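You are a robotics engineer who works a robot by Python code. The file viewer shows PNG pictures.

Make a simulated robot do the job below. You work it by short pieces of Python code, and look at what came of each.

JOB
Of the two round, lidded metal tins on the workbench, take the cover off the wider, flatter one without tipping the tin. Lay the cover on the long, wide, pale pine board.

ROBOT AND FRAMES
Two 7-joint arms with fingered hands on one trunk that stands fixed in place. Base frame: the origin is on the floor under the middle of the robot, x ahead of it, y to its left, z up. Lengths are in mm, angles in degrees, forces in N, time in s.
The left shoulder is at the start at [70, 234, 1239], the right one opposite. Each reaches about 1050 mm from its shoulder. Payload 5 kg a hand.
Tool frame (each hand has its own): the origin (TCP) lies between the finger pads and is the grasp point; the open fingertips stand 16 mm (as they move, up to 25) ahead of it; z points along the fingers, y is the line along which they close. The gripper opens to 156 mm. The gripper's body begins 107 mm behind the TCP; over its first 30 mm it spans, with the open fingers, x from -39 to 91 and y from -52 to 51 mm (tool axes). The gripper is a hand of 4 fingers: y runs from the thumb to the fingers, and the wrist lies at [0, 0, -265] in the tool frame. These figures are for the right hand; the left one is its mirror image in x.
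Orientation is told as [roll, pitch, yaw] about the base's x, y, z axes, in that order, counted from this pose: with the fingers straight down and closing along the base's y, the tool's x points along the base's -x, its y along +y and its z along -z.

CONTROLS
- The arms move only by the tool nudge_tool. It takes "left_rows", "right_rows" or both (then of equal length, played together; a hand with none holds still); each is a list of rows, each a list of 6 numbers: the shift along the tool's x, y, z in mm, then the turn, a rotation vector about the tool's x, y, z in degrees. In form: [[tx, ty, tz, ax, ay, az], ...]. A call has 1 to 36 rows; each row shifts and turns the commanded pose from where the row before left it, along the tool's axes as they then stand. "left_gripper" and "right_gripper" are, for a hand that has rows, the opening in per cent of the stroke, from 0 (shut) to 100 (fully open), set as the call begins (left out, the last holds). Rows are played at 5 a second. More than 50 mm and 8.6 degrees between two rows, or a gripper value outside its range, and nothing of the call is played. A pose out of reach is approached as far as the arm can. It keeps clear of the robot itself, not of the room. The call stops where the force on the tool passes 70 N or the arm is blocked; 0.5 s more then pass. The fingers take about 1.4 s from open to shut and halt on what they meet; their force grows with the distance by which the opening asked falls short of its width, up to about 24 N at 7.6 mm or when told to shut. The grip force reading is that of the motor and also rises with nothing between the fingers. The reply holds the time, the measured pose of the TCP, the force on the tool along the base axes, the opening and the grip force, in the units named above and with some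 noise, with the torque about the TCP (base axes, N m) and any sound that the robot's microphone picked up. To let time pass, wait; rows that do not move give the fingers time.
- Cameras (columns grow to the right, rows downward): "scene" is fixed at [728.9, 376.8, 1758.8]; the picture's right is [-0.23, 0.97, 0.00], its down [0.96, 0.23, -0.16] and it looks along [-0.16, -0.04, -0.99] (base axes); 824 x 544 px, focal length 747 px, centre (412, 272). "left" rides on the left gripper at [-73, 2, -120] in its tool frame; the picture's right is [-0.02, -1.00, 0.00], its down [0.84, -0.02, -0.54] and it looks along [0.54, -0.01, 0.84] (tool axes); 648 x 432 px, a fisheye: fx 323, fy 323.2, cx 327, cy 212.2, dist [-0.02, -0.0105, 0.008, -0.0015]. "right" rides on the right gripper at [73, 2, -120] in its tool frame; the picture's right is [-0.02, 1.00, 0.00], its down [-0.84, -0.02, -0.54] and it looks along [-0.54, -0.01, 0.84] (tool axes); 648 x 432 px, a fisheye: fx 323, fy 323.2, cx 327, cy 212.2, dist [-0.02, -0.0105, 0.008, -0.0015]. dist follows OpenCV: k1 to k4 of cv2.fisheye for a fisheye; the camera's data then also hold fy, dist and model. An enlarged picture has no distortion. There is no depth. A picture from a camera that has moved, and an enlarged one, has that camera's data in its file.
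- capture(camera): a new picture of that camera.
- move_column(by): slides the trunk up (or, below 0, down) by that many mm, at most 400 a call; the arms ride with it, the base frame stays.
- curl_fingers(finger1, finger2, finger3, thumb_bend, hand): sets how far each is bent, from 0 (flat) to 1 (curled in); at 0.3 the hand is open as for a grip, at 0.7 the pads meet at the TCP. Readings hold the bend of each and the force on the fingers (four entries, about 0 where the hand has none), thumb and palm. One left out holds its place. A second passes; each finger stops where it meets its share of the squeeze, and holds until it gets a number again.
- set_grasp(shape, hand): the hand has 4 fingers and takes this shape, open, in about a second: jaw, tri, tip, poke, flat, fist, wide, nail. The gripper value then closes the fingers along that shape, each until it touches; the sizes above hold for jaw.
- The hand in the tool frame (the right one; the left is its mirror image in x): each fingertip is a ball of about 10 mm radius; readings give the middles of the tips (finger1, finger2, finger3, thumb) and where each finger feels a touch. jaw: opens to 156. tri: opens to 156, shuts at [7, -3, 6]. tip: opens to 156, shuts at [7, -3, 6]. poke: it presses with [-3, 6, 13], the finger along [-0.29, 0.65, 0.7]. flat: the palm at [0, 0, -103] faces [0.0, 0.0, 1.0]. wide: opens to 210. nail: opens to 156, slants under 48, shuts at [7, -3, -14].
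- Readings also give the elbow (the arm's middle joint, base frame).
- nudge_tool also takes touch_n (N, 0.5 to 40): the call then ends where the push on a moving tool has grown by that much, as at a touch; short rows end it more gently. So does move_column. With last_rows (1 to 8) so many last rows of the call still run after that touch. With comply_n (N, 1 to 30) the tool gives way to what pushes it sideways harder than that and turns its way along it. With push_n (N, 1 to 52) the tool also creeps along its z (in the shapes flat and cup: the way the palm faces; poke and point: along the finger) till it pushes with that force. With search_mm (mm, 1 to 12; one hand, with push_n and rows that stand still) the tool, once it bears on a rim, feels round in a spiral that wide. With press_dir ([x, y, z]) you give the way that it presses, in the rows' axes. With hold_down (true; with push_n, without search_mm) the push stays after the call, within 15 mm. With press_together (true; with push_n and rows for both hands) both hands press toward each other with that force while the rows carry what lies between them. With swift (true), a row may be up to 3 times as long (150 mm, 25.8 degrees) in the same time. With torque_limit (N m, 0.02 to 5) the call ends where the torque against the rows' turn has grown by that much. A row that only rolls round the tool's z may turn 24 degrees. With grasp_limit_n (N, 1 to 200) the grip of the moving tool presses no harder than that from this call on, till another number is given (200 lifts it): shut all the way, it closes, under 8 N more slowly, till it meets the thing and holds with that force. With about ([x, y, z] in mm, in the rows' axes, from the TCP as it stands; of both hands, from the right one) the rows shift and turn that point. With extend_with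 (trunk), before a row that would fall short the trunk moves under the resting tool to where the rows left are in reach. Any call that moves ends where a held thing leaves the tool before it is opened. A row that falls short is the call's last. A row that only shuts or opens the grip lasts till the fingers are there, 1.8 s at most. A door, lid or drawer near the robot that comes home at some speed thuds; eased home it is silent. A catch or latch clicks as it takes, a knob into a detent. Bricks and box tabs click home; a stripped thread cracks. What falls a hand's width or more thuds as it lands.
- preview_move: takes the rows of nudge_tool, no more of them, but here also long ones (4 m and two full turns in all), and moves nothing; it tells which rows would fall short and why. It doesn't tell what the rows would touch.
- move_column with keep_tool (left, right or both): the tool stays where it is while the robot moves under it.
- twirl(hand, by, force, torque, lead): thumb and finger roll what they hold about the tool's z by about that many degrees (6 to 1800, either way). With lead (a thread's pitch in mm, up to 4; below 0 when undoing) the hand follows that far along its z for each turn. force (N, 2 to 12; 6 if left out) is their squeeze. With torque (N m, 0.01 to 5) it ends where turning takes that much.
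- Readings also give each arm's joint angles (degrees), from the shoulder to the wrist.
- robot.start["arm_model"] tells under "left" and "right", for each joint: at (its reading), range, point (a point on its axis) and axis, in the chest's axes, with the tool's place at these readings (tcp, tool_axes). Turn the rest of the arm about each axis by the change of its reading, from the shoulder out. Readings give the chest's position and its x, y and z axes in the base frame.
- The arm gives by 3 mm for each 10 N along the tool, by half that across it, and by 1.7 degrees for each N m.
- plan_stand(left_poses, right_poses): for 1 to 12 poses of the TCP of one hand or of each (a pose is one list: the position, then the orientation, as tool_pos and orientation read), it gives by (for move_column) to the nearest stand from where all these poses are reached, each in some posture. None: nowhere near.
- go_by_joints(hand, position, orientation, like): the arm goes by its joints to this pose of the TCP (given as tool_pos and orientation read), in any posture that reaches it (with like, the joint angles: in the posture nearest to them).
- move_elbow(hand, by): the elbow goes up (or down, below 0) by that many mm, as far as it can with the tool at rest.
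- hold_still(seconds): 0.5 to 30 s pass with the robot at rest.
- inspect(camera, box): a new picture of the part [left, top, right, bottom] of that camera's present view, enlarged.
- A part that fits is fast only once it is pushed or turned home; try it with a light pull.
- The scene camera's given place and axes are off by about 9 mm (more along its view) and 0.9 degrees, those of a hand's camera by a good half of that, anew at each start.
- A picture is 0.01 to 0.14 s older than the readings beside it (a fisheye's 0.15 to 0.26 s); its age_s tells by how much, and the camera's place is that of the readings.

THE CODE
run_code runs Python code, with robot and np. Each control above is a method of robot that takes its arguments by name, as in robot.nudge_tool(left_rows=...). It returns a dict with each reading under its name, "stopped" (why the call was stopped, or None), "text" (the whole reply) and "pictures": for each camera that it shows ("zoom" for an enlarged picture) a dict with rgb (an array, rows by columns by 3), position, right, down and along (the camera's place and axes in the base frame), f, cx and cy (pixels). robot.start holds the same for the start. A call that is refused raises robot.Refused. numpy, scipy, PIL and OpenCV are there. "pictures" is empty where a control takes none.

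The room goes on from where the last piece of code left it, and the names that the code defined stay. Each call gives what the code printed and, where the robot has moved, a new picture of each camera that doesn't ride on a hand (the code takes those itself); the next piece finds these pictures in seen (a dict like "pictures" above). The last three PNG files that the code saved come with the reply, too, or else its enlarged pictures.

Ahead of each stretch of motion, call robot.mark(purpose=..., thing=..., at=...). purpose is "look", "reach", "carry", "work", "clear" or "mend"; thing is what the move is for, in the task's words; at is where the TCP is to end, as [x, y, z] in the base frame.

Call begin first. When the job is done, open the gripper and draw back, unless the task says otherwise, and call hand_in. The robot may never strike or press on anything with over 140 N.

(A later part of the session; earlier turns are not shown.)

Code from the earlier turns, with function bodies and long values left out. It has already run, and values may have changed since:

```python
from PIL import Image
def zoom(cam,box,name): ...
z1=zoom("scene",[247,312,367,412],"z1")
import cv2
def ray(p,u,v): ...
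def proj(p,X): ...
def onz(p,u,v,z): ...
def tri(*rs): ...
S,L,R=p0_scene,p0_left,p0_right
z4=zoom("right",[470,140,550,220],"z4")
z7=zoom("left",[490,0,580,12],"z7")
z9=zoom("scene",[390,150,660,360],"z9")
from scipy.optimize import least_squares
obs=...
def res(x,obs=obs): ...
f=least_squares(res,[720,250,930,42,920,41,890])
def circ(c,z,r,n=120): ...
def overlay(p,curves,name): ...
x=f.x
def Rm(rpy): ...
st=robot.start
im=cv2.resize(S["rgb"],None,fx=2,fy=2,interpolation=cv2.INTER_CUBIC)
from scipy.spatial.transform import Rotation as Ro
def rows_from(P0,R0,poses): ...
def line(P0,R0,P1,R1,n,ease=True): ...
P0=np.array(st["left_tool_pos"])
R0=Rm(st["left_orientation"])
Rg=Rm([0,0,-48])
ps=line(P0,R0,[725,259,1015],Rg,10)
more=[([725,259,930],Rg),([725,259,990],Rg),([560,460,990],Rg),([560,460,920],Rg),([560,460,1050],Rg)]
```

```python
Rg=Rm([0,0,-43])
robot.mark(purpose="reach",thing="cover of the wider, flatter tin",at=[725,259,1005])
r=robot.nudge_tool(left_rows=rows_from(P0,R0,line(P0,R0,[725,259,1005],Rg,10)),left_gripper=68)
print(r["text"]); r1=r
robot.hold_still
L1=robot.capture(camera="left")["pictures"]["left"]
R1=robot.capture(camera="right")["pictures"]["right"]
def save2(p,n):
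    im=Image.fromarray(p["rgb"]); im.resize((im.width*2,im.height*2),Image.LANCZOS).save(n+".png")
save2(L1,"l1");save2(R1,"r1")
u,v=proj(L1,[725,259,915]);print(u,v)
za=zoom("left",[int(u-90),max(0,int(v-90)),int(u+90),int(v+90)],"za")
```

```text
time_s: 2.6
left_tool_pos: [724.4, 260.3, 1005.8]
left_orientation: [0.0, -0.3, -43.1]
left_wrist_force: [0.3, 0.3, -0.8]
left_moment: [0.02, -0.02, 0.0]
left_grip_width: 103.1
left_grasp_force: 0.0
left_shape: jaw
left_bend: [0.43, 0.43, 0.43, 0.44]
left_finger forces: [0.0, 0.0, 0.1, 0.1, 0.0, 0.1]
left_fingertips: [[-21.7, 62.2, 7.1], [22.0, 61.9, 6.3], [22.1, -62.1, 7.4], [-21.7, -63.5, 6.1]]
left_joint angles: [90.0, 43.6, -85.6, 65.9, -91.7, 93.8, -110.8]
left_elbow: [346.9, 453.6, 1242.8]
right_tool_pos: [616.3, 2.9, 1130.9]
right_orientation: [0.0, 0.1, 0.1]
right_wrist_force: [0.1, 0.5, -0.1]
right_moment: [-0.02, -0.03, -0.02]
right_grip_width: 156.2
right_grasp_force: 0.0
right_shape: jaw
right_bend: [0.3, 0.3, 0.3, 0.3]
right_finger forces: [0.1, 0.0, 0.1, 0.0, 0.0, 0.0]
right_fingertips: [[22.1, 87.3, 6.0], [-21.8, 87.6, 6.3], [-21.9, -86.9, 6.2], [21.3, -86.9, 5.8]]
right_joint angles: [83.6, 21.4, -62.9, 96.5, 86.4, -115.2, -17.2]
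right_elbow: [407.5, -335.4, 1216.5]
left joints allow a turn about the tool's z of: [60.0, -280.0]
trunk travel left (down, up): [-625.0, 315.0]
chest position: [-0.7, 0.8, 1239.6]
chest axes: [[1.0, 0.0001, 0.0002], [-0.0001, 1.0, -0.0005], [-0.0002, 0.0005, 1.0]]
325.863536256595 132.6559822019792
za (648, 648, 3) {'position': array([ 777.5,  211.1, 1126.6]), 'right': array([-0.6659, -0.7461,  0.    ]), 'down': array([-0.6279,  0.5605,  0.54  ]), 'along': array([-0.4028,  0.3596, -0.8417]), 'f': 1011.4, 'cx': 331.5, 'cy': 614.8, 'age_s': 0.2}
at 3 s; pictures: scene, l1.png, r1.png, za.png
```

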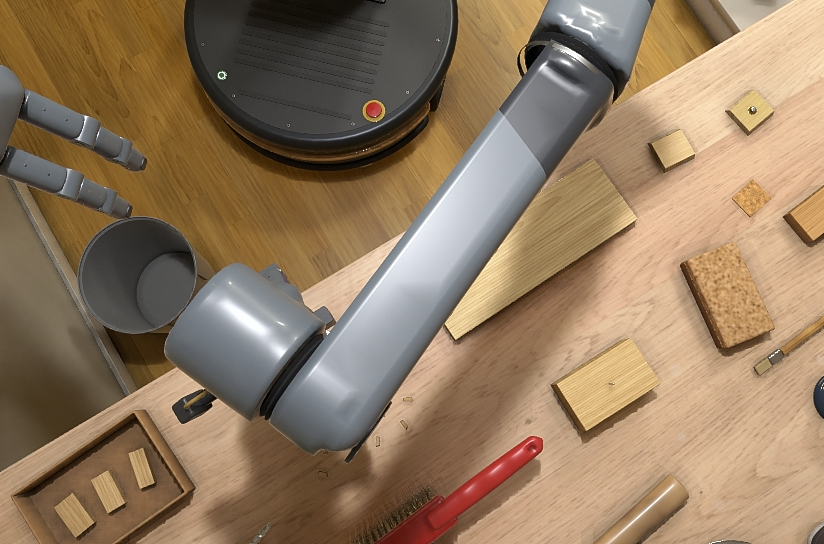

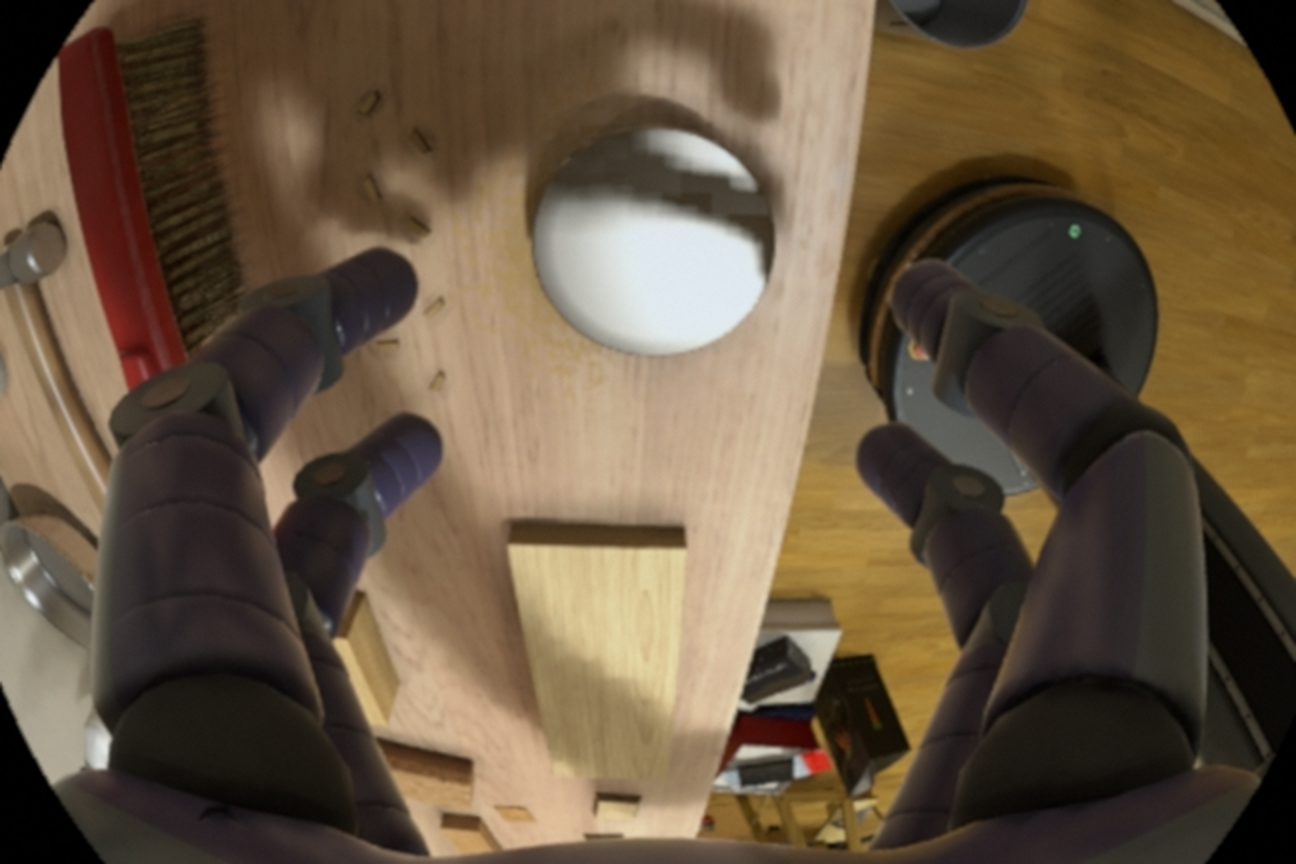

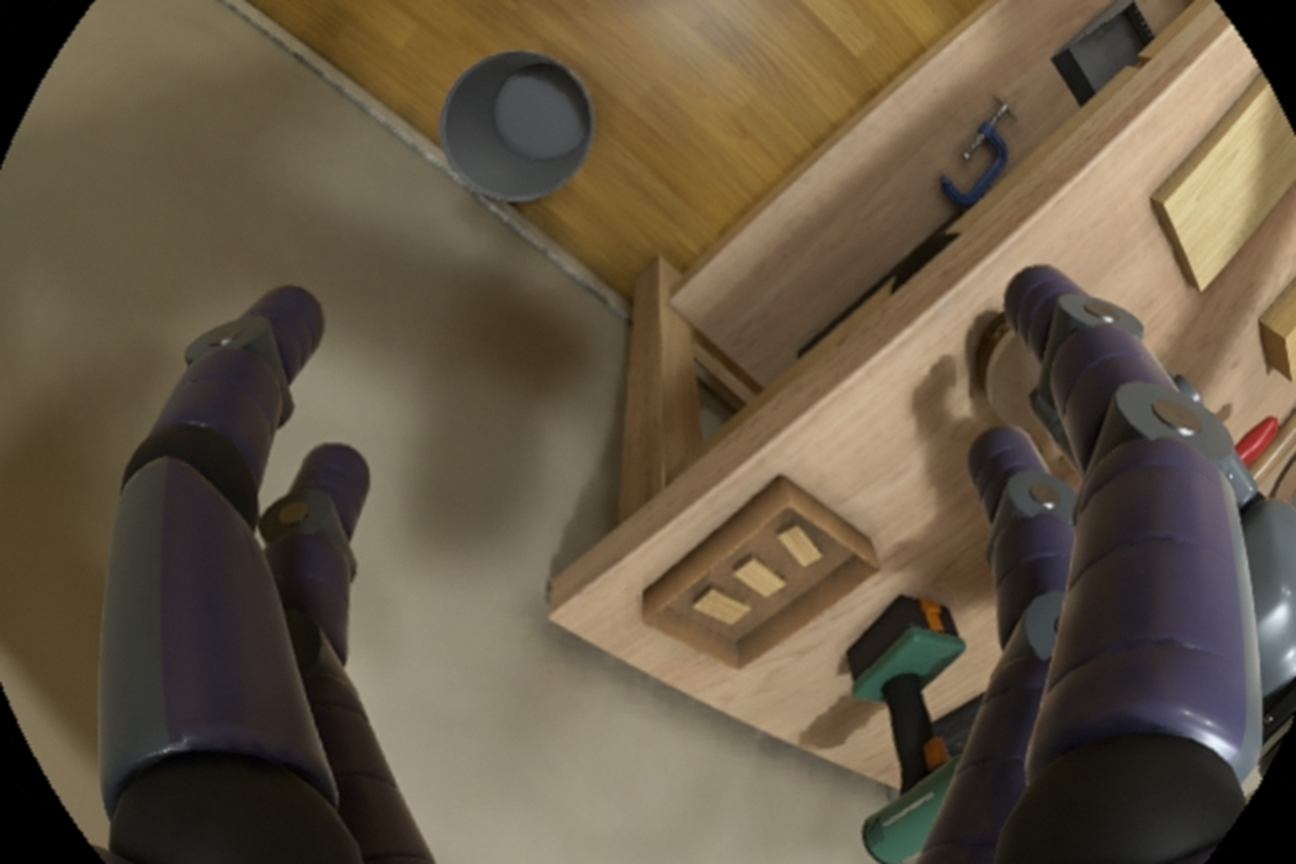

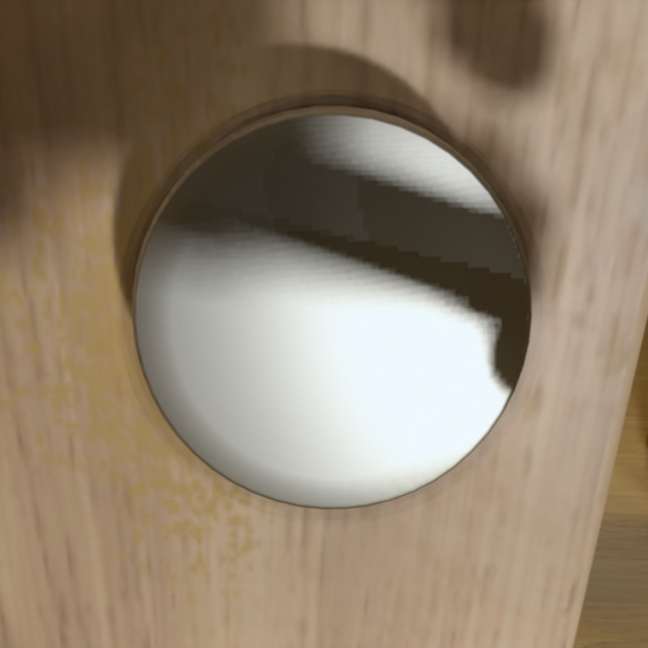

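```python
zb=zoom("left",[240,240,360,400],"zb")
zc=zoom("left",[150,100,500,270],"zc")
zd=zoom("right",[560,80,620,160],"zd")
rr=robot.capture(camera="left"); print(rr.keys())
```

```text
zb (648, 648, 3) {'position': array([ 777.5,  211.1, 1126.6]), 'right': array([-0.6659, -0.7461,  0.    ]), 'down': array([-0.6279,  0.5605,  0.54  ]), 'along': array([-0.4028,  0.3596, -0.8417]), 'f': 1082.4, 'cx': 432.4, 'cy': -93.5, 'age_s': 0.2}
zc (648, 648, 3) {'position': array([ 777.5,  211.1, 1126.6]), 'right': array([-0.6659, -0.7461,  0.    ]), 'down': array([-0.6279,  0.5605,  0.54  ]), 'along': array([-0.4028,  0.3596, -0.8417]), 'f': 506.5, 'cx': 328.6, 'cy': 376.4, 'age_s': 0.2}
zd (648, 648, 3) {'position': array([ 541.6,    5. , 1250.1]), 'right': array([2.090e-02, 9.998e-01, 7.000e-04]), 'down': array([ 0.8375, -0.0179,  0.5461]), 'along': array([ 0.546 , -0.0108, -0.8378]), 'f': 1120.0, 'cx': -1016.4, 'cy': 812.9, 'age_s': 0.225}
dict_keys(['stopped', 'text', 'taken', 'pictures'])
at 3 s; pictures: zb.png, zc.png, zd.png
```

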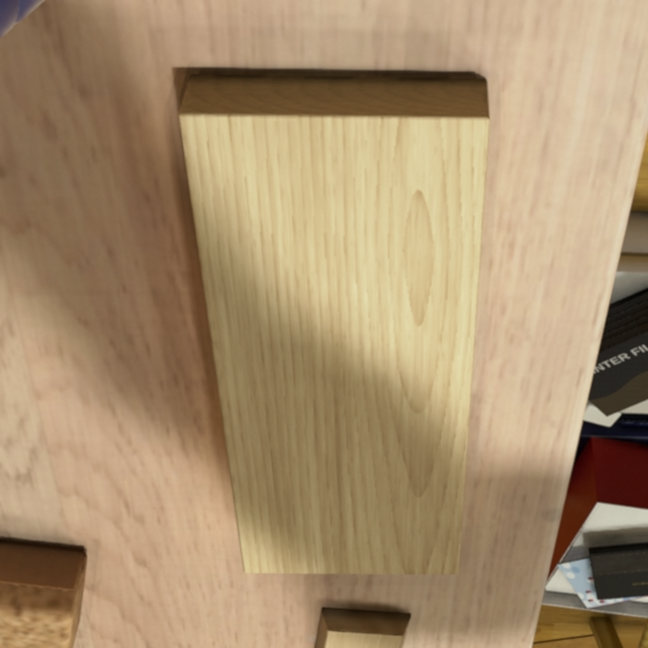

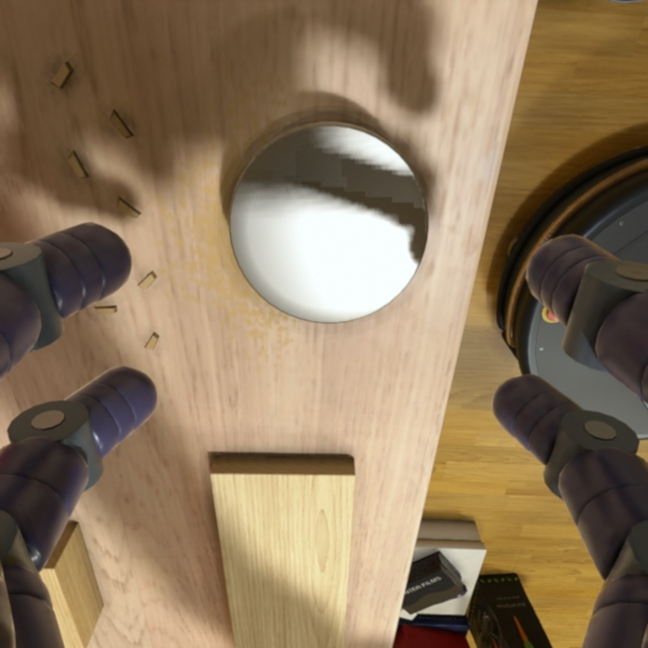

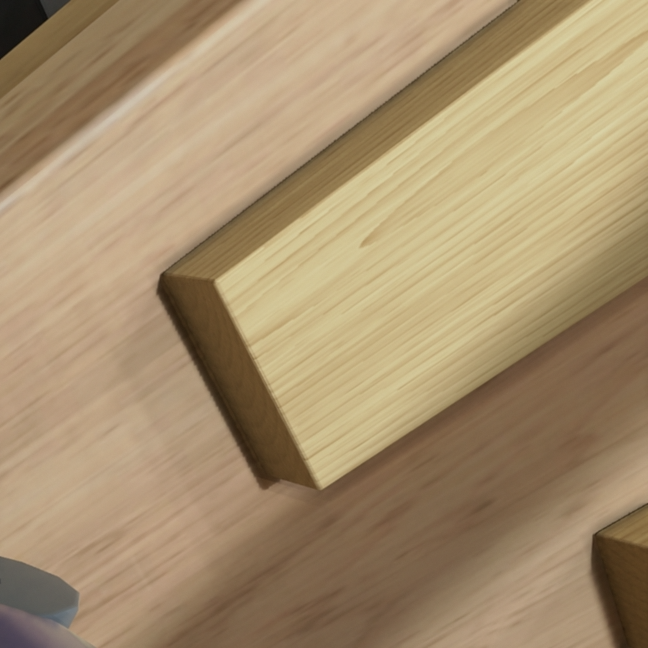

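```python
def corr(p,d):
    q=dict(p);B=np.c_[p["right"],p["down"],p["along"]]
    B2=B@Ro.from_rotvec(d[3:],degrees=True).as_matrix()
    q["position"]=p["position"]+B@d[:3];q["right"],q["down"],q["along"]=B2.T
    return q
tinobs=[("L",)+obs[0],("L",)+obs[1],("L",)+obs[2],("R",)+obs[3],("R",)+obs[4],("R",)+obs[5],("S",)+obs[6],
 ("L",za,"top",[(135,320),(160,411),(230,483),(330,508),(430,480),(500,412),(531,315),(335,114),(250,133),(420,133),(180,189)]),
 ("L",za,"lb",[(335,105),(250,124),(420,124)])]
# board corners: index (end,side,top)
bobs=[("L",zb,(0,0,1),(489,117)),("L",zb,(0,1,1),(180,114)),("L",zb,(1,1,1),(244,573)),("L",zb,(1,0,1),(458,574)),("L",zb,(0,0,0),(486,79)),("L",zb,(0,1,0),(188,76)),
("R",zd,(0,0,1),(215,280)),("R",zd,(0,1,1),(320,489)),("R",zd,(0,0,0),(164,273)),("R",zd,(0,1,0),(274,479)),
("S",z9,(0,0,1),(122,326)),("S",z9,(0,1,1),(232,492)),("S",z9,(1,1,1),(703,180)),
("L",L,(0,0,1),(454,45.5)),("L",L,(1,1,1),(267,131)),("L",L,(1,0,1),(315,169))]
Pt=np.array(r1["left_tool_pos"]);Rt=Rm(r1["left_orientation"])
ft=[Pt+Rt@np.array(t) for t in r1["left_fingertips"]]
tobs=[("L",zc,ft[0],[(131,262),(92,223),(120,236),(122,285)]),("L",zc,ft[1],[(157,395),(125,367),(147,376),(150,413)]),
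("L",zc,ft[3],[(527,272),(566,235),(540,245),(535,296)]),("L",zc,ft[2],[(494,403),(526,375),(503,383),(501,421)])]
def bcorner(b,z0,e,s,t):
    a=np.radians(b[2]);u=np.array([np.cos(a),np.sin(a),0]);w=np.array([np.sin(a),-np.cos(a),0])
    return np.array([b[0],b[1],b[5] if t else z0])+(e-.5)*b[3]*u+(s-.5)*b[4]*w
def RES(x,wt=1/1.5):
    D={"L":x[:6],"R":x[6:12],"S":x[12:18]};t=x[18:25];b=x[25:31];out=[]
    out+=list(x[:3]/3)+list(x[3:6]/.35)+list(x[6:9]/3)+list(x[9:12]/.35)+list(x[12:15]/np.array([6,6,10]))+list(x[15:18]/.6)
    for c,p,k,pts in tinobs: out+=list(res(t,[(corr(p,D[c]),k,pts)])/0.8)
    for c,p,i,uv in bobs:
        o,d=ray(corr(p,D[c]),*uv);X=bcorner(b,t[6],*i);e=(X-o)-d*((X-o)@d);out+=list(e/0.7)
    for c,p,X,pts in tobs:
        for uv in pts:
            o,d=ray(corr(p,D[c]),*uv);out.append((np.linalg.norm(np.cross(X-o,d))-x[31])*wt)
    out.append((x[31]-10)/0.7)
    return np.array(out)
x0=np.r_[np.zeros(18),725,259,920,42,912,39,885,535,467,137,255,87,900,10]
for wt in (0,1/1.5):
    F=least_squares(RES,x0,kwargs=dict(wt=wt));x=F.x
    sd=np.sqrt(np.diag(np.linalg.inv(F.jac.T@F.jac)))
    print("L",x[:6].round(2),"R",x[6:12].round(2),"S",x[12:18].round(2));print("tin",x[18:25].round(1),sd[18:25].round(1));print("board",x[25:31].round(1),sd[25:31].round(1),x[31].round(1),"rms",np.sqrt(np.mean(F.fun**2)).round(2),np.abs(F.fun).max().round(1))
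print(F.fun[-17:].round(1))
```

```text
L [ 1.85  5.25 -2.    0.1   0.1   0.08] R [ 1.94  0.65  5.5   0.12 -0.58  0.05] S [-0.55  1.06  2.76 -0.29 -0.06 -0.05]
tin [724.9 254.4 918.7  42.4 911.9  39.2 886.3] [2.1 1.8 2.9 0.3 3.  0.6 3. ]
board [536.2 465.1 137.  256.3  88.1 901.7] [1.8 2.2 0.2 1.1 0.6 3. ] 10.0 rms 0.6 3.2
L [-0.94  3.79 -0.49  0.19  0.14  0.  ] R [ 2.41  0.46  6.9   0.1  -0.64  0.01] S [ 0.77  1.53  2.14 -0.41 -0.03 -0.13]
tin [726.9 256.3 915.   42.7 908.   39.5 882.4] [0.7 0.8 1.7 0.2 1.7 0.5 1.7]
board [537.1 467.7 137.1 257.4  88.6 897.8] [0.8 1.  0.2 0.7 0.5 1.7] 9.3 rms 0.63 3.3
[-0.   0.1  0.1 -0.   0.  -0.1 -0.2 -0.2  0.1  0.2  0.4  0.1 -0.9 -0.3
 -0.8 -0.5 -1. ]
at 3 s; pictures: none, as the robot has not moved
```

```python
robot.mark(purpose="reach",thing="cover of the wider, flatter tin",at=[726.6,256,919])
Pc=np.array([725,259,1005.]);Pg=np.array([726.6,256,919.])
r=robot.nudge_tool(left_rows=rows_from(Pc,Rg,line(Pc,Rg,Pg,Rg,6)))
print(r["text"]); r2=r
L2=robot.capture(camera="left")["pictures"]["left"];save2(L2,"l2")
ze=zoom("left",[170,90,490,330],"ze")
zf=zoom("right",[460,130,560,230],"zf")
```

```text
time_s: 4.3
left_tool_pos: [727.7, 255.4, 919.3]
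left_orientation: [-0.1, -0.2, -43.1]
left_wrist_force: [0.5, 0.4, -0.3]
left_moment: [-0.01, 0.0, -0.01]
left_grip_width: 103.1
left_grasp_force: 0.1
left_shape: jaw
left_bend: [0.43, 0.43, 0.43, 0.44]
left_finger forces: [0.0, 0.1, 0.1, 0.0, 0.0, 0.0]
left_fingertips: [[-21.7, 62.2, 7.1], [22.0, 61.9, 6.3], [22.1, -62.1, 7.4], [-21.7, -63.5, 6.1]]
left_joint angles: [83.6, 42.7, -87.1, 64.8, -93.5, 86.6, -111.0]
left_elbow: [349.1, 448.8, 1210.9]
right_tool_pos: [616.9, 1.6, 1128.1]
right_orientation: [0.0, 0.1, 0.1]
right_wrist_force: [1.0, 0.5, -0.4]
right_moment: [-0.01, -0.02, -0.01]
right_grip_width: 156.2
right_grasp_force: 0.1
right_shape: jaw
right_bend: [0.3, 0.3, 0.3, 0.3]
right_finger forces: [0.0, 0.0, 0.0, 0.0, 0.0, 0.1]
right_fingertips: [[22.1, 87.3, 6.0], [-21.8, 87.6, 6.3], [-21.9, -86.9, 6.2], [21.3, -86.9, 5.8]]
right_joint angles: [83.6, 21.4, -62.9, 96.5, 86.4, -115.2, -17.2]
right_elbow: [407.5, -335.4, 1216.5]
left joints allow a turn about the tool's z of: [60.0, -280.0]
trunk travel left (down, up): [-625.0, 315.0]
chest position: [-0.3, 0.3, 1239.6]
chest axes: [[1.0, 0.0, -0.0002], [0.0, 1.0, -0.0001], [0.0002, 0.0001, 1.0]]
ze (648, 648, 3) {'position': array([ 780.9,  208.1, 1039.1]), 'right': array([-0.6656, -0.7463,  0.0013]), 'down': array([-0.6268,  0.5598,  0.5419]), 'along': array([-0.4051,  0.3599, -0.8404]), 'f': 560.2, 'cx': 316.5, 'cy': 328.8, 'age_s': 0.198}
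zf (648, 648, 3) {'position': array([ 541.9,    4.5, 1249.9]), 'right': array([0.0209, 0.9998, 0.001 ]), 'down': array([ 0.8378, -0.0181,  0.5457]), 'along': array([ 0.5457, -0.0105, -0.838 ]), 'f': 1333.1, 'cx': -585.7, 'cy': 495.7, 'age_s': 0.223}
at 4 s; pictures: scene, l2.png, ze.png, zf.png
```

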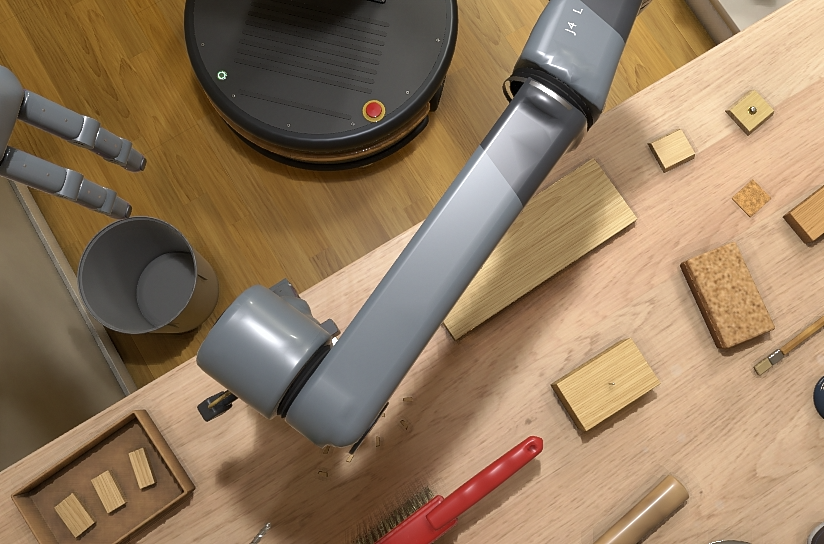

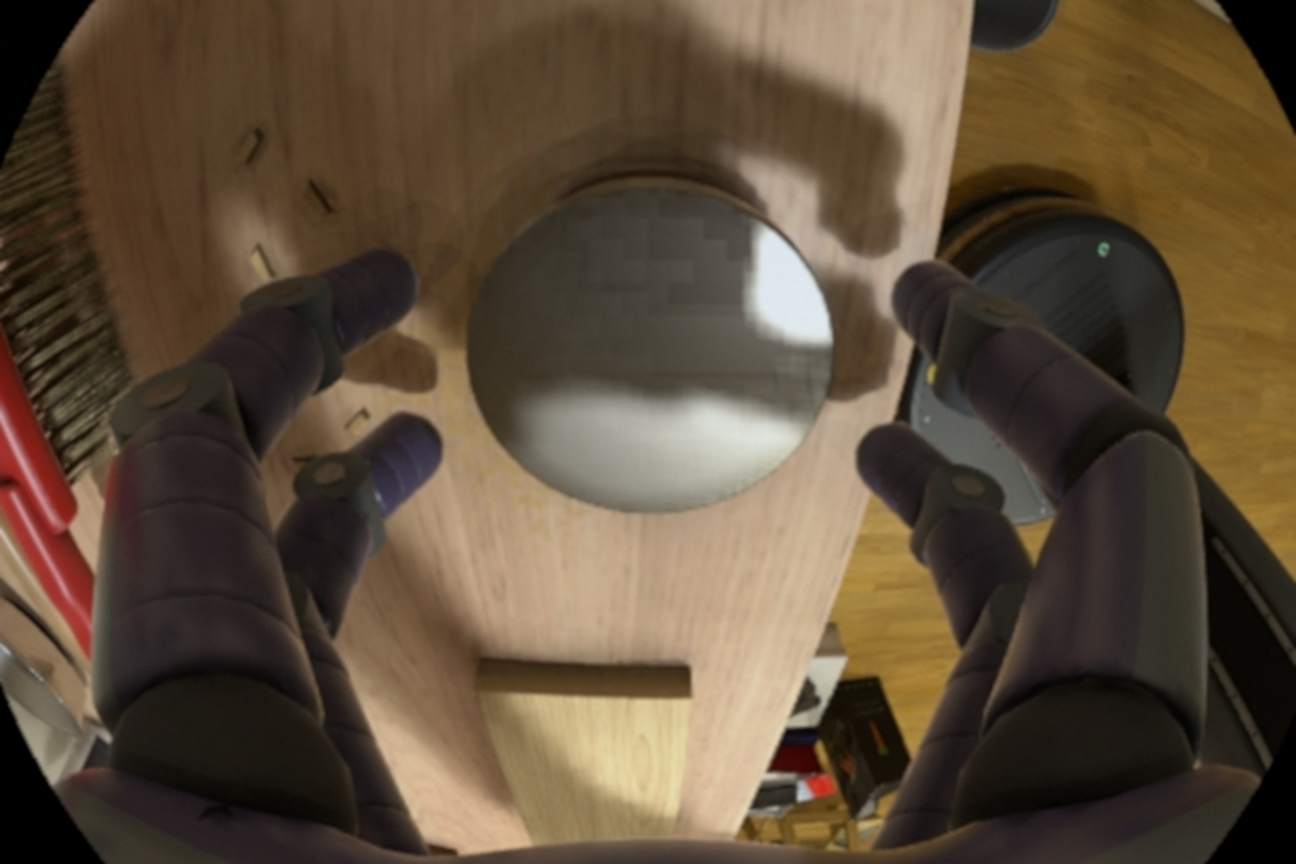

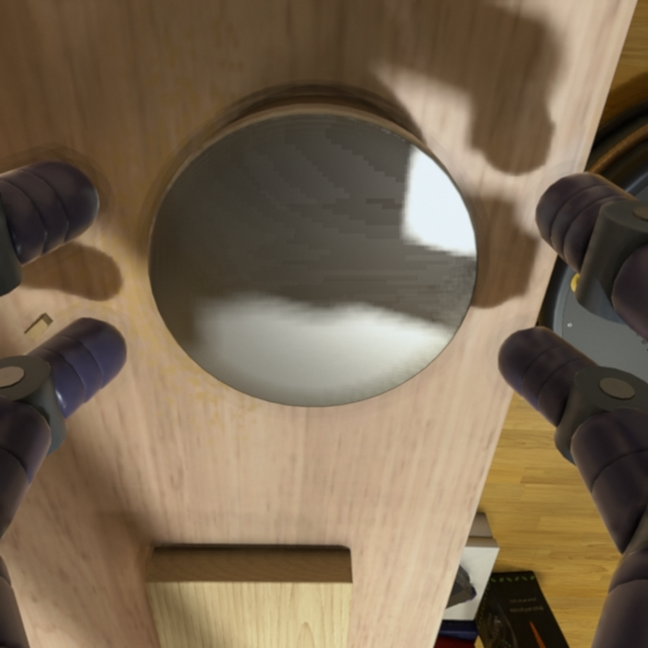

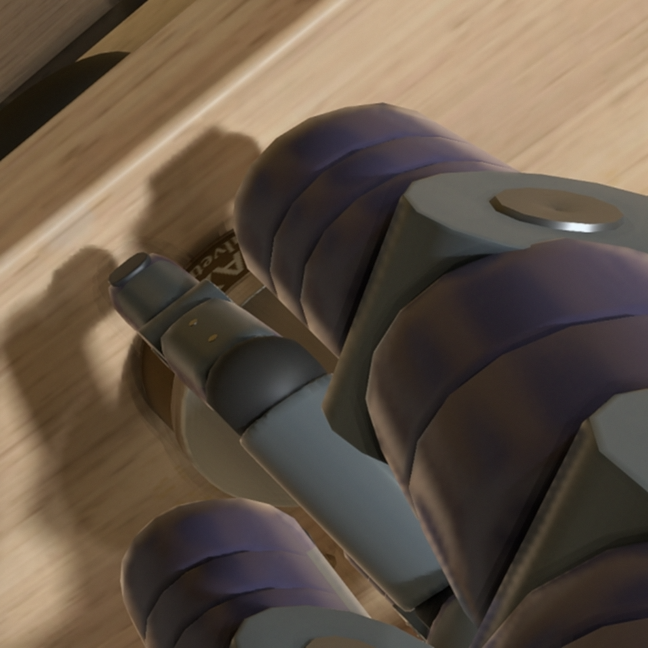

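```python
tinobs+= [("L",ze,"top",[(149,265),(170,335),(230,387),(315,406),(400,384),(455,335),(478,260),(310,113),(240,129),(380,127),(185,168),(440,168)]),
("L",ze,"lb",[(310,103),(260,110),(360,110)])]
bobs+=[("L",ze,(0,0,1),(352,583)),("L",ze,(0,1,1),(146,581)),("L",ze,(0,0,0),(350,549))]
Pt2=np.array(r2["left_tool_pos"]);Rt2=Rm(r2["left_orientation"])
for wt in (0,1/1.5,2):
    F=least_squares(RES,x0,kwargs=dict(wt=wt));x=F.x
    sd=np.sqrt(np.diag(np.linalg.inv(F.jac.T@F.jac)))
    print("L",x[:6].round(2),"R",x[6:12].round(2),"S",x[12:18].round(2));print("tin",x[18:25].round(1),sd[18:25].round(1));print("board",x[25:31].round(1),sd[25:31].round(1),x[31].round(1),"rms",np.sqrt(np.mean(F.fun**2)).round(2),np.abs(F.fun).max().round(1))
    print("in tool",(Rt2.T@(x[18:21]-Pt2)).round(1))
im=zf["rgb"].copy()
pp=corr(zf,x[6:12])
for t in r2["left_fingertips"]:
    X=Pt2+Rt2@np.array(t);u,v=proj(pp,X);cv2.circle(im,(int(u),int(v)),int(10*pp["f"]/np.dot(X-pp["position"],pp["along"])),(255,0,0),1)
Image.fromarray(im).save("o1.png")
overlay(corr(ze,x[:6]),[circ(x[18:20],x[20],x[21]-.7),circ(x[18:20],x[22],x[21]),circ(x[18:20],x[24],x[23])],"o2")
```

```text
L [-2.18  4.01 -2.4   0.49 -0.26 -0.03] R [ 1.49  1.5   6.53  0.07 -0.67  0.13] S [ 2.51  2.01 -3.49 -0.58 -0.01 -0.  ]
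tin [730.2 257.7 912.6  43.2 905.7  39.8 879.6] [1.5 1.6 2.5 0.2 2.5 0.5 2.6]
board [539.1 471.4 137.  259.1  89.6 895.5] [1.5 1.4 0.2 0.8 0.5 2.5] 10.0 rms 0.68 3.8
in tool [-0.2  3.4  6.7]
L [ 0.05  4.48 -0.61  0.49 -0.35 -0.07] R [ 1.87  0.23  7.08  0.15 -0.7   0.09] S [ 1.97  1.61 -0.16 -0.5  -0.02  0.02]
tin [728.2 256.9 912.3  43.  905.4  39.6 879.3] [0.6 0.7 1.5 0.2 1.6 0.5 1.6]
board [537.7 470.1 137.  258.3  89.2 895.2] [0.8 0.8 0.1 0.6 0.4 1.5] 9.3 rms 0.71 3.7
in tool [0.7 1.4 7. ]
L [ 0.42  4.64 -0.04  0.52 -0.4  -0.07] R [ 2.12 -0.14  7.32  0.16 -0.71  0.08] S [ 2.05  1.51  0.62 -0.5  -0.02  0.04]
tin [727.8 257.  912.   42.9 905.1  39.5 878.9] [0.3 0.4 0.9 0.1 1.  0.5 1. ]
board [537.6 470.1 136.9 258.2  89.2 894.7] [0.6 0.6 0.1 0.6 0.4 0.9] 9.2 rms 0.75 3.6
in tool [1.  1.2 7.3]
at 4 s; pictures: o1.png, o2.png
```

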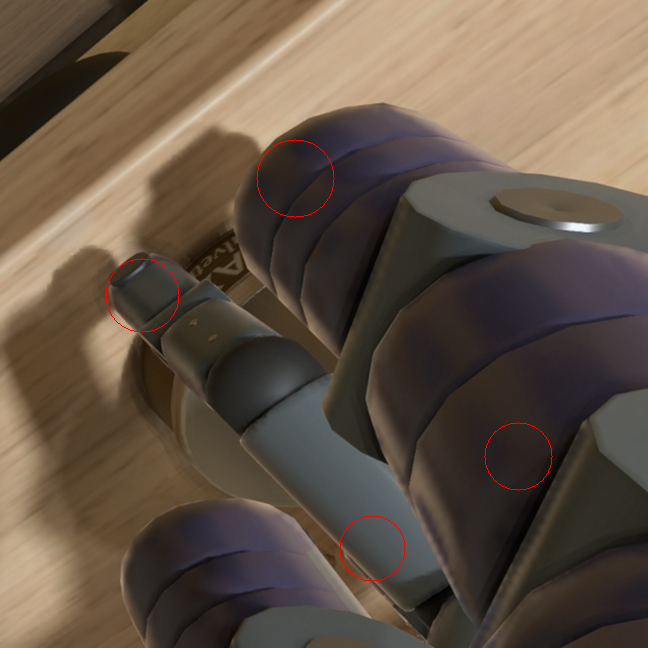

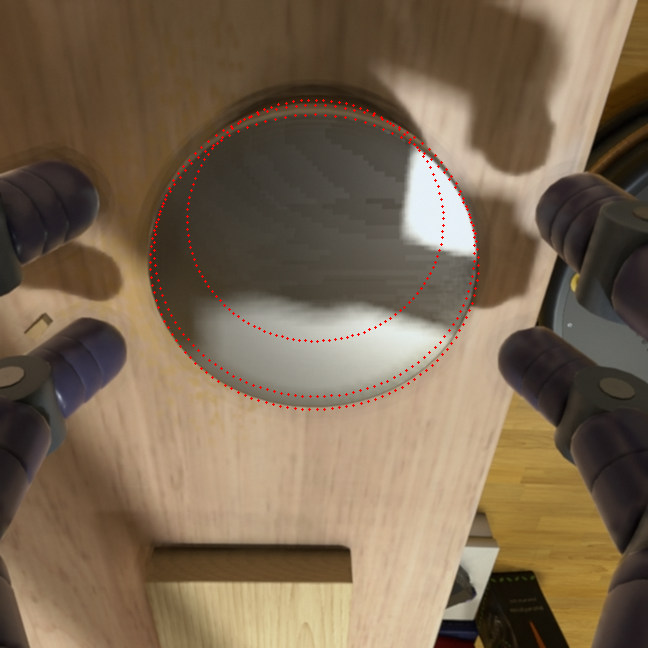

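```python
for Rl in (42.2,42.6,43.0):
  for name,p,idx,PP,RR in (("ze",ze,(-2,-1),Pt2,Rt2),("za",za,(-4,-3),Pt,Rt)):
    o=[(corr(tinobs[i][1],x[:6]),)+tinobs[i][2:] for i in idx]
    g=least_squares(lambda y:res([y[0],y[1],y[2],Rl,y[3],39,880],o),[727,256,912,905])
    print(Rl,name,g.x.round(1),np.abs(g.fun).max().round(2),(RR.T@(g.x[:3]-PP)).round(1))
print(rr["taken"])
```

```text
42.2 ze [729.1 256.2 913.8 906.5] 0.56 [-0.4  1.6  5.5]
42.2 za [728.2 256.6 916.1 906.3] 0.6 [-4.8 -0.1 89.7]
42.6 ze [728.7 256.7 912.6 905.1] 0.56 [0.2 1.6 6.7]
42.6 za [727.8 257.  914.  904. ] 0.6 [-4.2 -0.1 91.8]
43.0 ze [728.2 257.1 911.3 903.8] 0.57 [0.9 1.6 7.9]
43.0 za [727.3 257.5 912.  901.8] 0.61 [-3.6 -0.1 93.8]
at 4 s; pictures: none, as the robot has not moved
```

```python
robot.mark(purpose="reach",thing="cover of the wider, flatter tin",at=[728.2,256.8,914.8])
r=robot.nudge_tool(left_rows=[[0.5,1.5,4.5,0,0,0]],left_gripper=60)
print(r["left_tool_pos"],r["left_grip_width"],r["left_fingertips"],r["left_wrist_force"])
r=robot.nudge_tool(left_rows=[[0,0,0,0,0,0]]*3,left_gripper=0,grasp_limit_n=10)
print(r["text"]); r3=r
zg=zoom("left",[170,90,490,330],"zg")
zh=zoom("right",[470,140,550,220],"zh")
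```

```text
[729.1, 256.9, 915.0] 99.9 [[-22.1, 58.8, 5.7], [21.1, 59.5, 6.0], [22.0, -59.3, 6.0], [-22.3, -57.4, 5.2]] [-0.1, -0.7, -0.1]
time_s: 7.1
left_tool_pos: [727.5, 258.7, 914.6]
left_orientation: [-0.1, -0.2, -43.1]
left_wrist_force: [-0.1, -0.8, -1.0]
left_mean force: [0.02, 0.15, 0.07]
left_moment: [-0.01, -0.05, 0.01]
left_grip_width: 69.6
left_grasp_force: 10.2
left_shape: jaw
left_bend: [0.53, 0.54, 0.53, 0.51]
left_finger forces: [8.9, 8.1, 8.4, 0.0, 8.4, 0.1]
left_fingertips: [[-22.1, 43.3, 5.8], [22.0, 41.9, 5.7], [21.5, -44.3, 6.2], [-22.9, -44.5, 5.6]]
left_touch: [[-19.1, 36.6, 4.8], [19.0, 36.2, 4.7], [18.6, -37.6, 5.1], [-20.3, -38.6, 5.1]]
left_joint angles: [83.3, 42.7, -87.1, 64.6, -93.6, 86.3, -111.2]
left_elbow: [350.3, 449.0, 1212.0]
right_tool_pos: [617.1, 1.6, 1127.9]
right_orientation: [0.0, 0.1, 0.0]
right_wrist_force: [-0.6, 0.7, -0.1]
right_mean force: [-0.01, 0.09, 0.01]
right_moment: [-0.01, -0.04, 0.03]
right_grip_width: 156.2
right_grasp_force: 0.0
right_shape: jaw
right_bend: [0.3, 0.3, 0.3, 0.3]
right_finger forces: [0.0, 0.0, 0.0, 0.0, 0.0, 0.1]
right_fingertips: [[22.1, 87.3, 6.0], [-21.8, 87.6, 6.3], [-21.9, -86.9, 6.2], [21.3, -86.9, 5.8]]
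right_joint angles: [83.6, 21.4, -62.9, 96.5, 86.4, -115.2, -17.2]
right_elbow: [407.5, -335.4, 1216.5]
left joints allow a turn about the tool's z of: [60.0, -280.0]
trunk travel left (down, up): [-625.0, 315.0]
chest position: [-0.0, 0.4, 1239.6]
chest axes: [[1.0, 0.0, -0.0004], [0.0, 1.0, -0.0001], [0.0004, 0.0001, 1.0]]
zg (648, 648, 3) {'position': array([ 782. ,  209.5, 1037.1]), 'right': array([-0.6655, -0.7465,  0.0024]), 'down': array([-0.6264,  0.5602,  0.542 ]), 'along': array([-0.406 ,  0.3592, -0.8404]), 'f': 560.2, 'cx': 316.5, 'cy': 328.8, 'age_s': 0.189}
zh (648, 648, 3) {'position': array([ 542.2,    4.5, 1249.8]), 'right': array([0.021 , 0.9998, 0.001 ]), 'down': array([ 0.8379, -0.0182,  0.5455]), 'along': array([ 0.5455, -0.0105, -0.8381]), 'f': 1690.5, 'cx': -806.0, 'cy': 534.2, 'age_s': 0.214}
at 7 s; pictures: scene, zg.png, zh.png
```

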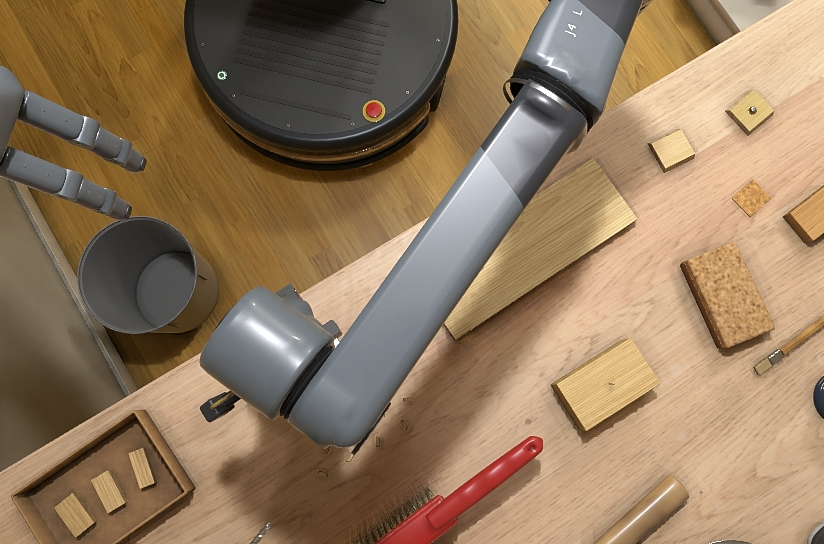

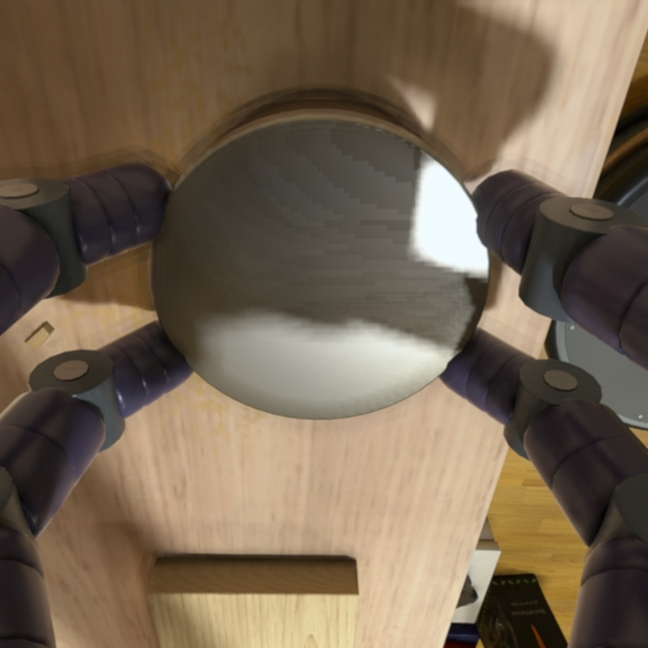

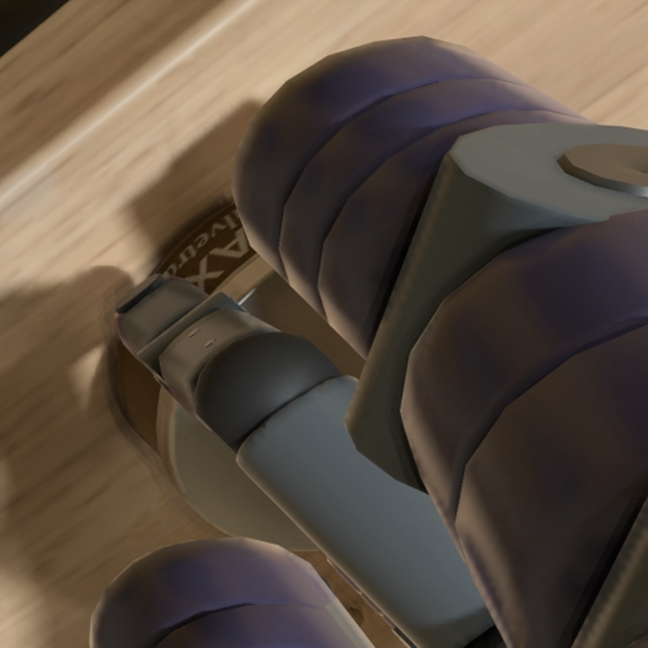

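```python
robot.mark(purpose="work",thing="cover of the wider, flatter tin",at=[728.2,257,929])
r=robot.nudge_tool(left_rows=[[0,0,-2,0,0,0],[0,0,-3,0,0,0],[0,0,-4,0,0,0],[0,0,-5,0,0,0],[0]*6,[0]*6])
print(r["text"]); r4=r
zi=zoom("left",[170,90,490,330],"zi")
zj=zoom("right",[470,140,550,220],"zj")
```

```text
time_s: 8.4
left_tool_pos: [726.3, 256.3, 930.5]
left_orientation: [-0.1, -0.2, -43.1]
left_wrist_force: [0.4, 0.3, -1.5]
left_mean force: [0.27, -0.16, -1.05]
left_moment: [-0.01, 0.0, 0.02]
left_grip_width: 67.4
left_grasp_force: 10.1
left_shape: jaw
left_bend: [0.54, 0.54, 0.54, 0.51]
left_finger forces: [8.3, 7.9, 7.7, 0.1, 7.4, 0.0]
left_fingertips: [[-22.5, 42.1, 6.4], [22.8, 39.8, 5.6], [21.8, -42.1, 5.1], [-22.6, -44.4, 6.7]]
left_touch: [[-19.0, 35.9, 3.2], [19.0, 33.7, 5.1], [19.2, -35.8, 5.5], [-19.0, -40.2, -2.0]]
left_joint angles: [84.3, 42.9, -86.7, 65.1, -93.4, 87.6, -111.0]
left_elbow: [348.2, 451.2, 1213.8]
right_tool_pos: [617.1, 1.5, 1127.9]
right_orientation: [0.0, 0.1, 0.0]
right_wrist_force: [0.1, 0.3, 0.2]
right_mean force: [0.38, 0.34, 0.6]
right_moment: [-0.03, -0.03, 0.02]
right_grip_width: 156.2
right_grasp_force: 0.0
right_shape: jaw
right_bend: [0.3, 0.3, 0.3, 0.3]
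right_finger forces: [0.0, 0.0, 0.0, 0.1, 0.1, 0.0]
right_fingertips: [[22.1, 87.3, 6.0], [-21.8, 87.6, 6.3], [-21.9, -86.9, 6.2], [21.3, -86.9, 5.8]]
right_joint angles: [83.6, 21.4, -62.9, 96.5, 86.4, -115.2, -17.2]
right_elbow: [407.5, -335.4, 1216.5]
left joints allow a turn about the tool's z of: [60.0, -280.0]
trunk travel left (down, up): [-625.0, 315.0]
chest position: [-0.1, 0.3, 1239.6]
chest axes: [[1.0, 0.0, -0.0004], [0.0, 1.0, -0.0001], [0.0004, 0.0001, 1.0]]
zi (648, 648, 3) {'position': array([ 780.8,  208.8, 1050.2]), 'right': array([-6.663e-01, -7.457e-01,  7.000e-04]), 'down': array([-0.6262,  0.56  ,  0.5426]), 'along': array([-0.4049,  0.3611, -0.84  ]), 'f': 560.2, 'cx': 316.5, 'cy': 328.8, 'age_s': 0.188}
zj (648, 648, 3) {'position': array([ 542.6,    4.4, 1250. ]), 'right': array([ 2.270e-02,  9.997e-01, -9.000e-04]), 'down': array([ 0.8392, -0.0186,  0.5436]), 'along': array([ 0.5434, -0.0131, -0.8393]), 'f': 1690.5, 'cx': -806.0, 'cy': 534.2, 'age_s': 0.213}
at 8 s; pictures: scene, zi.png, zj.png
```

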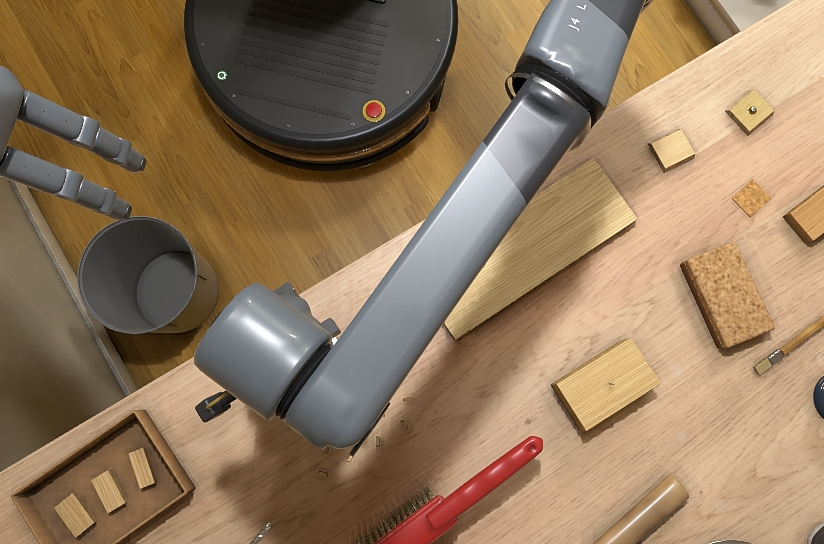

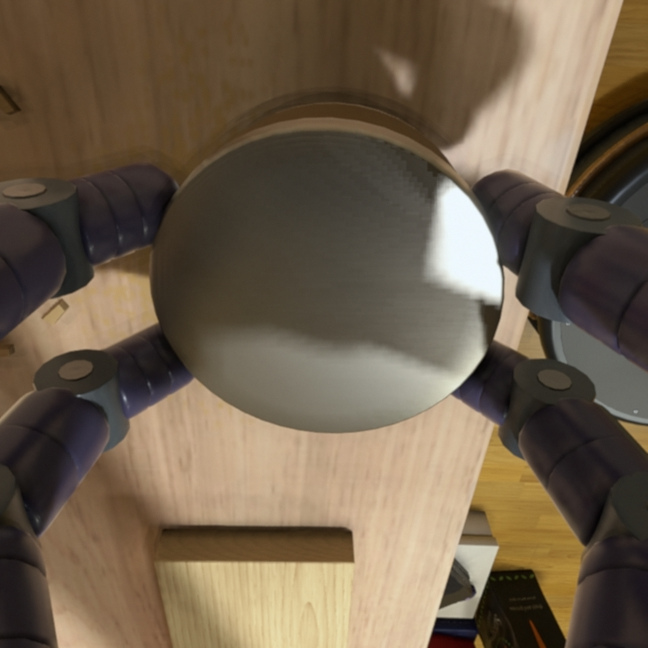

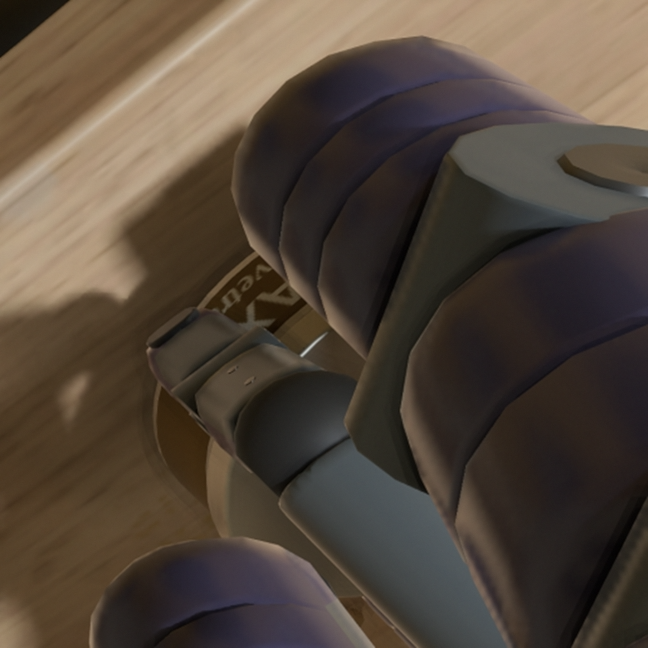

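```python
zk=zoom("right",[488,158,528,198],"zk")
zl=zoom("left",[270,80,390,160],"zl")
A=Image.fromarray(z4["rgb"]).crop((100,170,400,470)).resize((750,750),Image.LANCZOS)
B=Image.fromarray(zj["rgb"]).crop((140,210,440,510)).resize((750,750),Image.LANCZOS)
C=Image.new("RGB",(1500,750));C.paste(A,(0,0));C.paste(B,(750,0));C=C.point(lambda v:int(255*(v/255)**0.7));C.save("cmp.png")
```

```text
zk (648, 648, 3) {'position': array([ 542.6,    4.4, 1250. ]), 'right': array([ 2.270e-02,  9.997e-01, -9.000e-04]), 'down': array([ 0.8392, -0.0186,  0.5436]), 'along': array([ 0.5434, -0.0131, -0.8393]), 'f': 2417.3, 'cx': -1227.6, 'cy': 621.4, 'age_s': 0.213}
zl (648, 648, 3) {'position': array([ 780.8,  208.8, 1050.2]), 'right': array([-6.663e-01, -7.457e-01,  7.000e-04]), 'down': array([-0.6262,  0.56  ,  0.5426]), 'along': array([-0.4049,  0.3611, -0.84  ]), 'f': 1617.0, 'cx': 306.8, 'cy': 812.9, 'age_s': 0.188}
at 8 s; pictures: zk.png, zl.png, cmp.png
```

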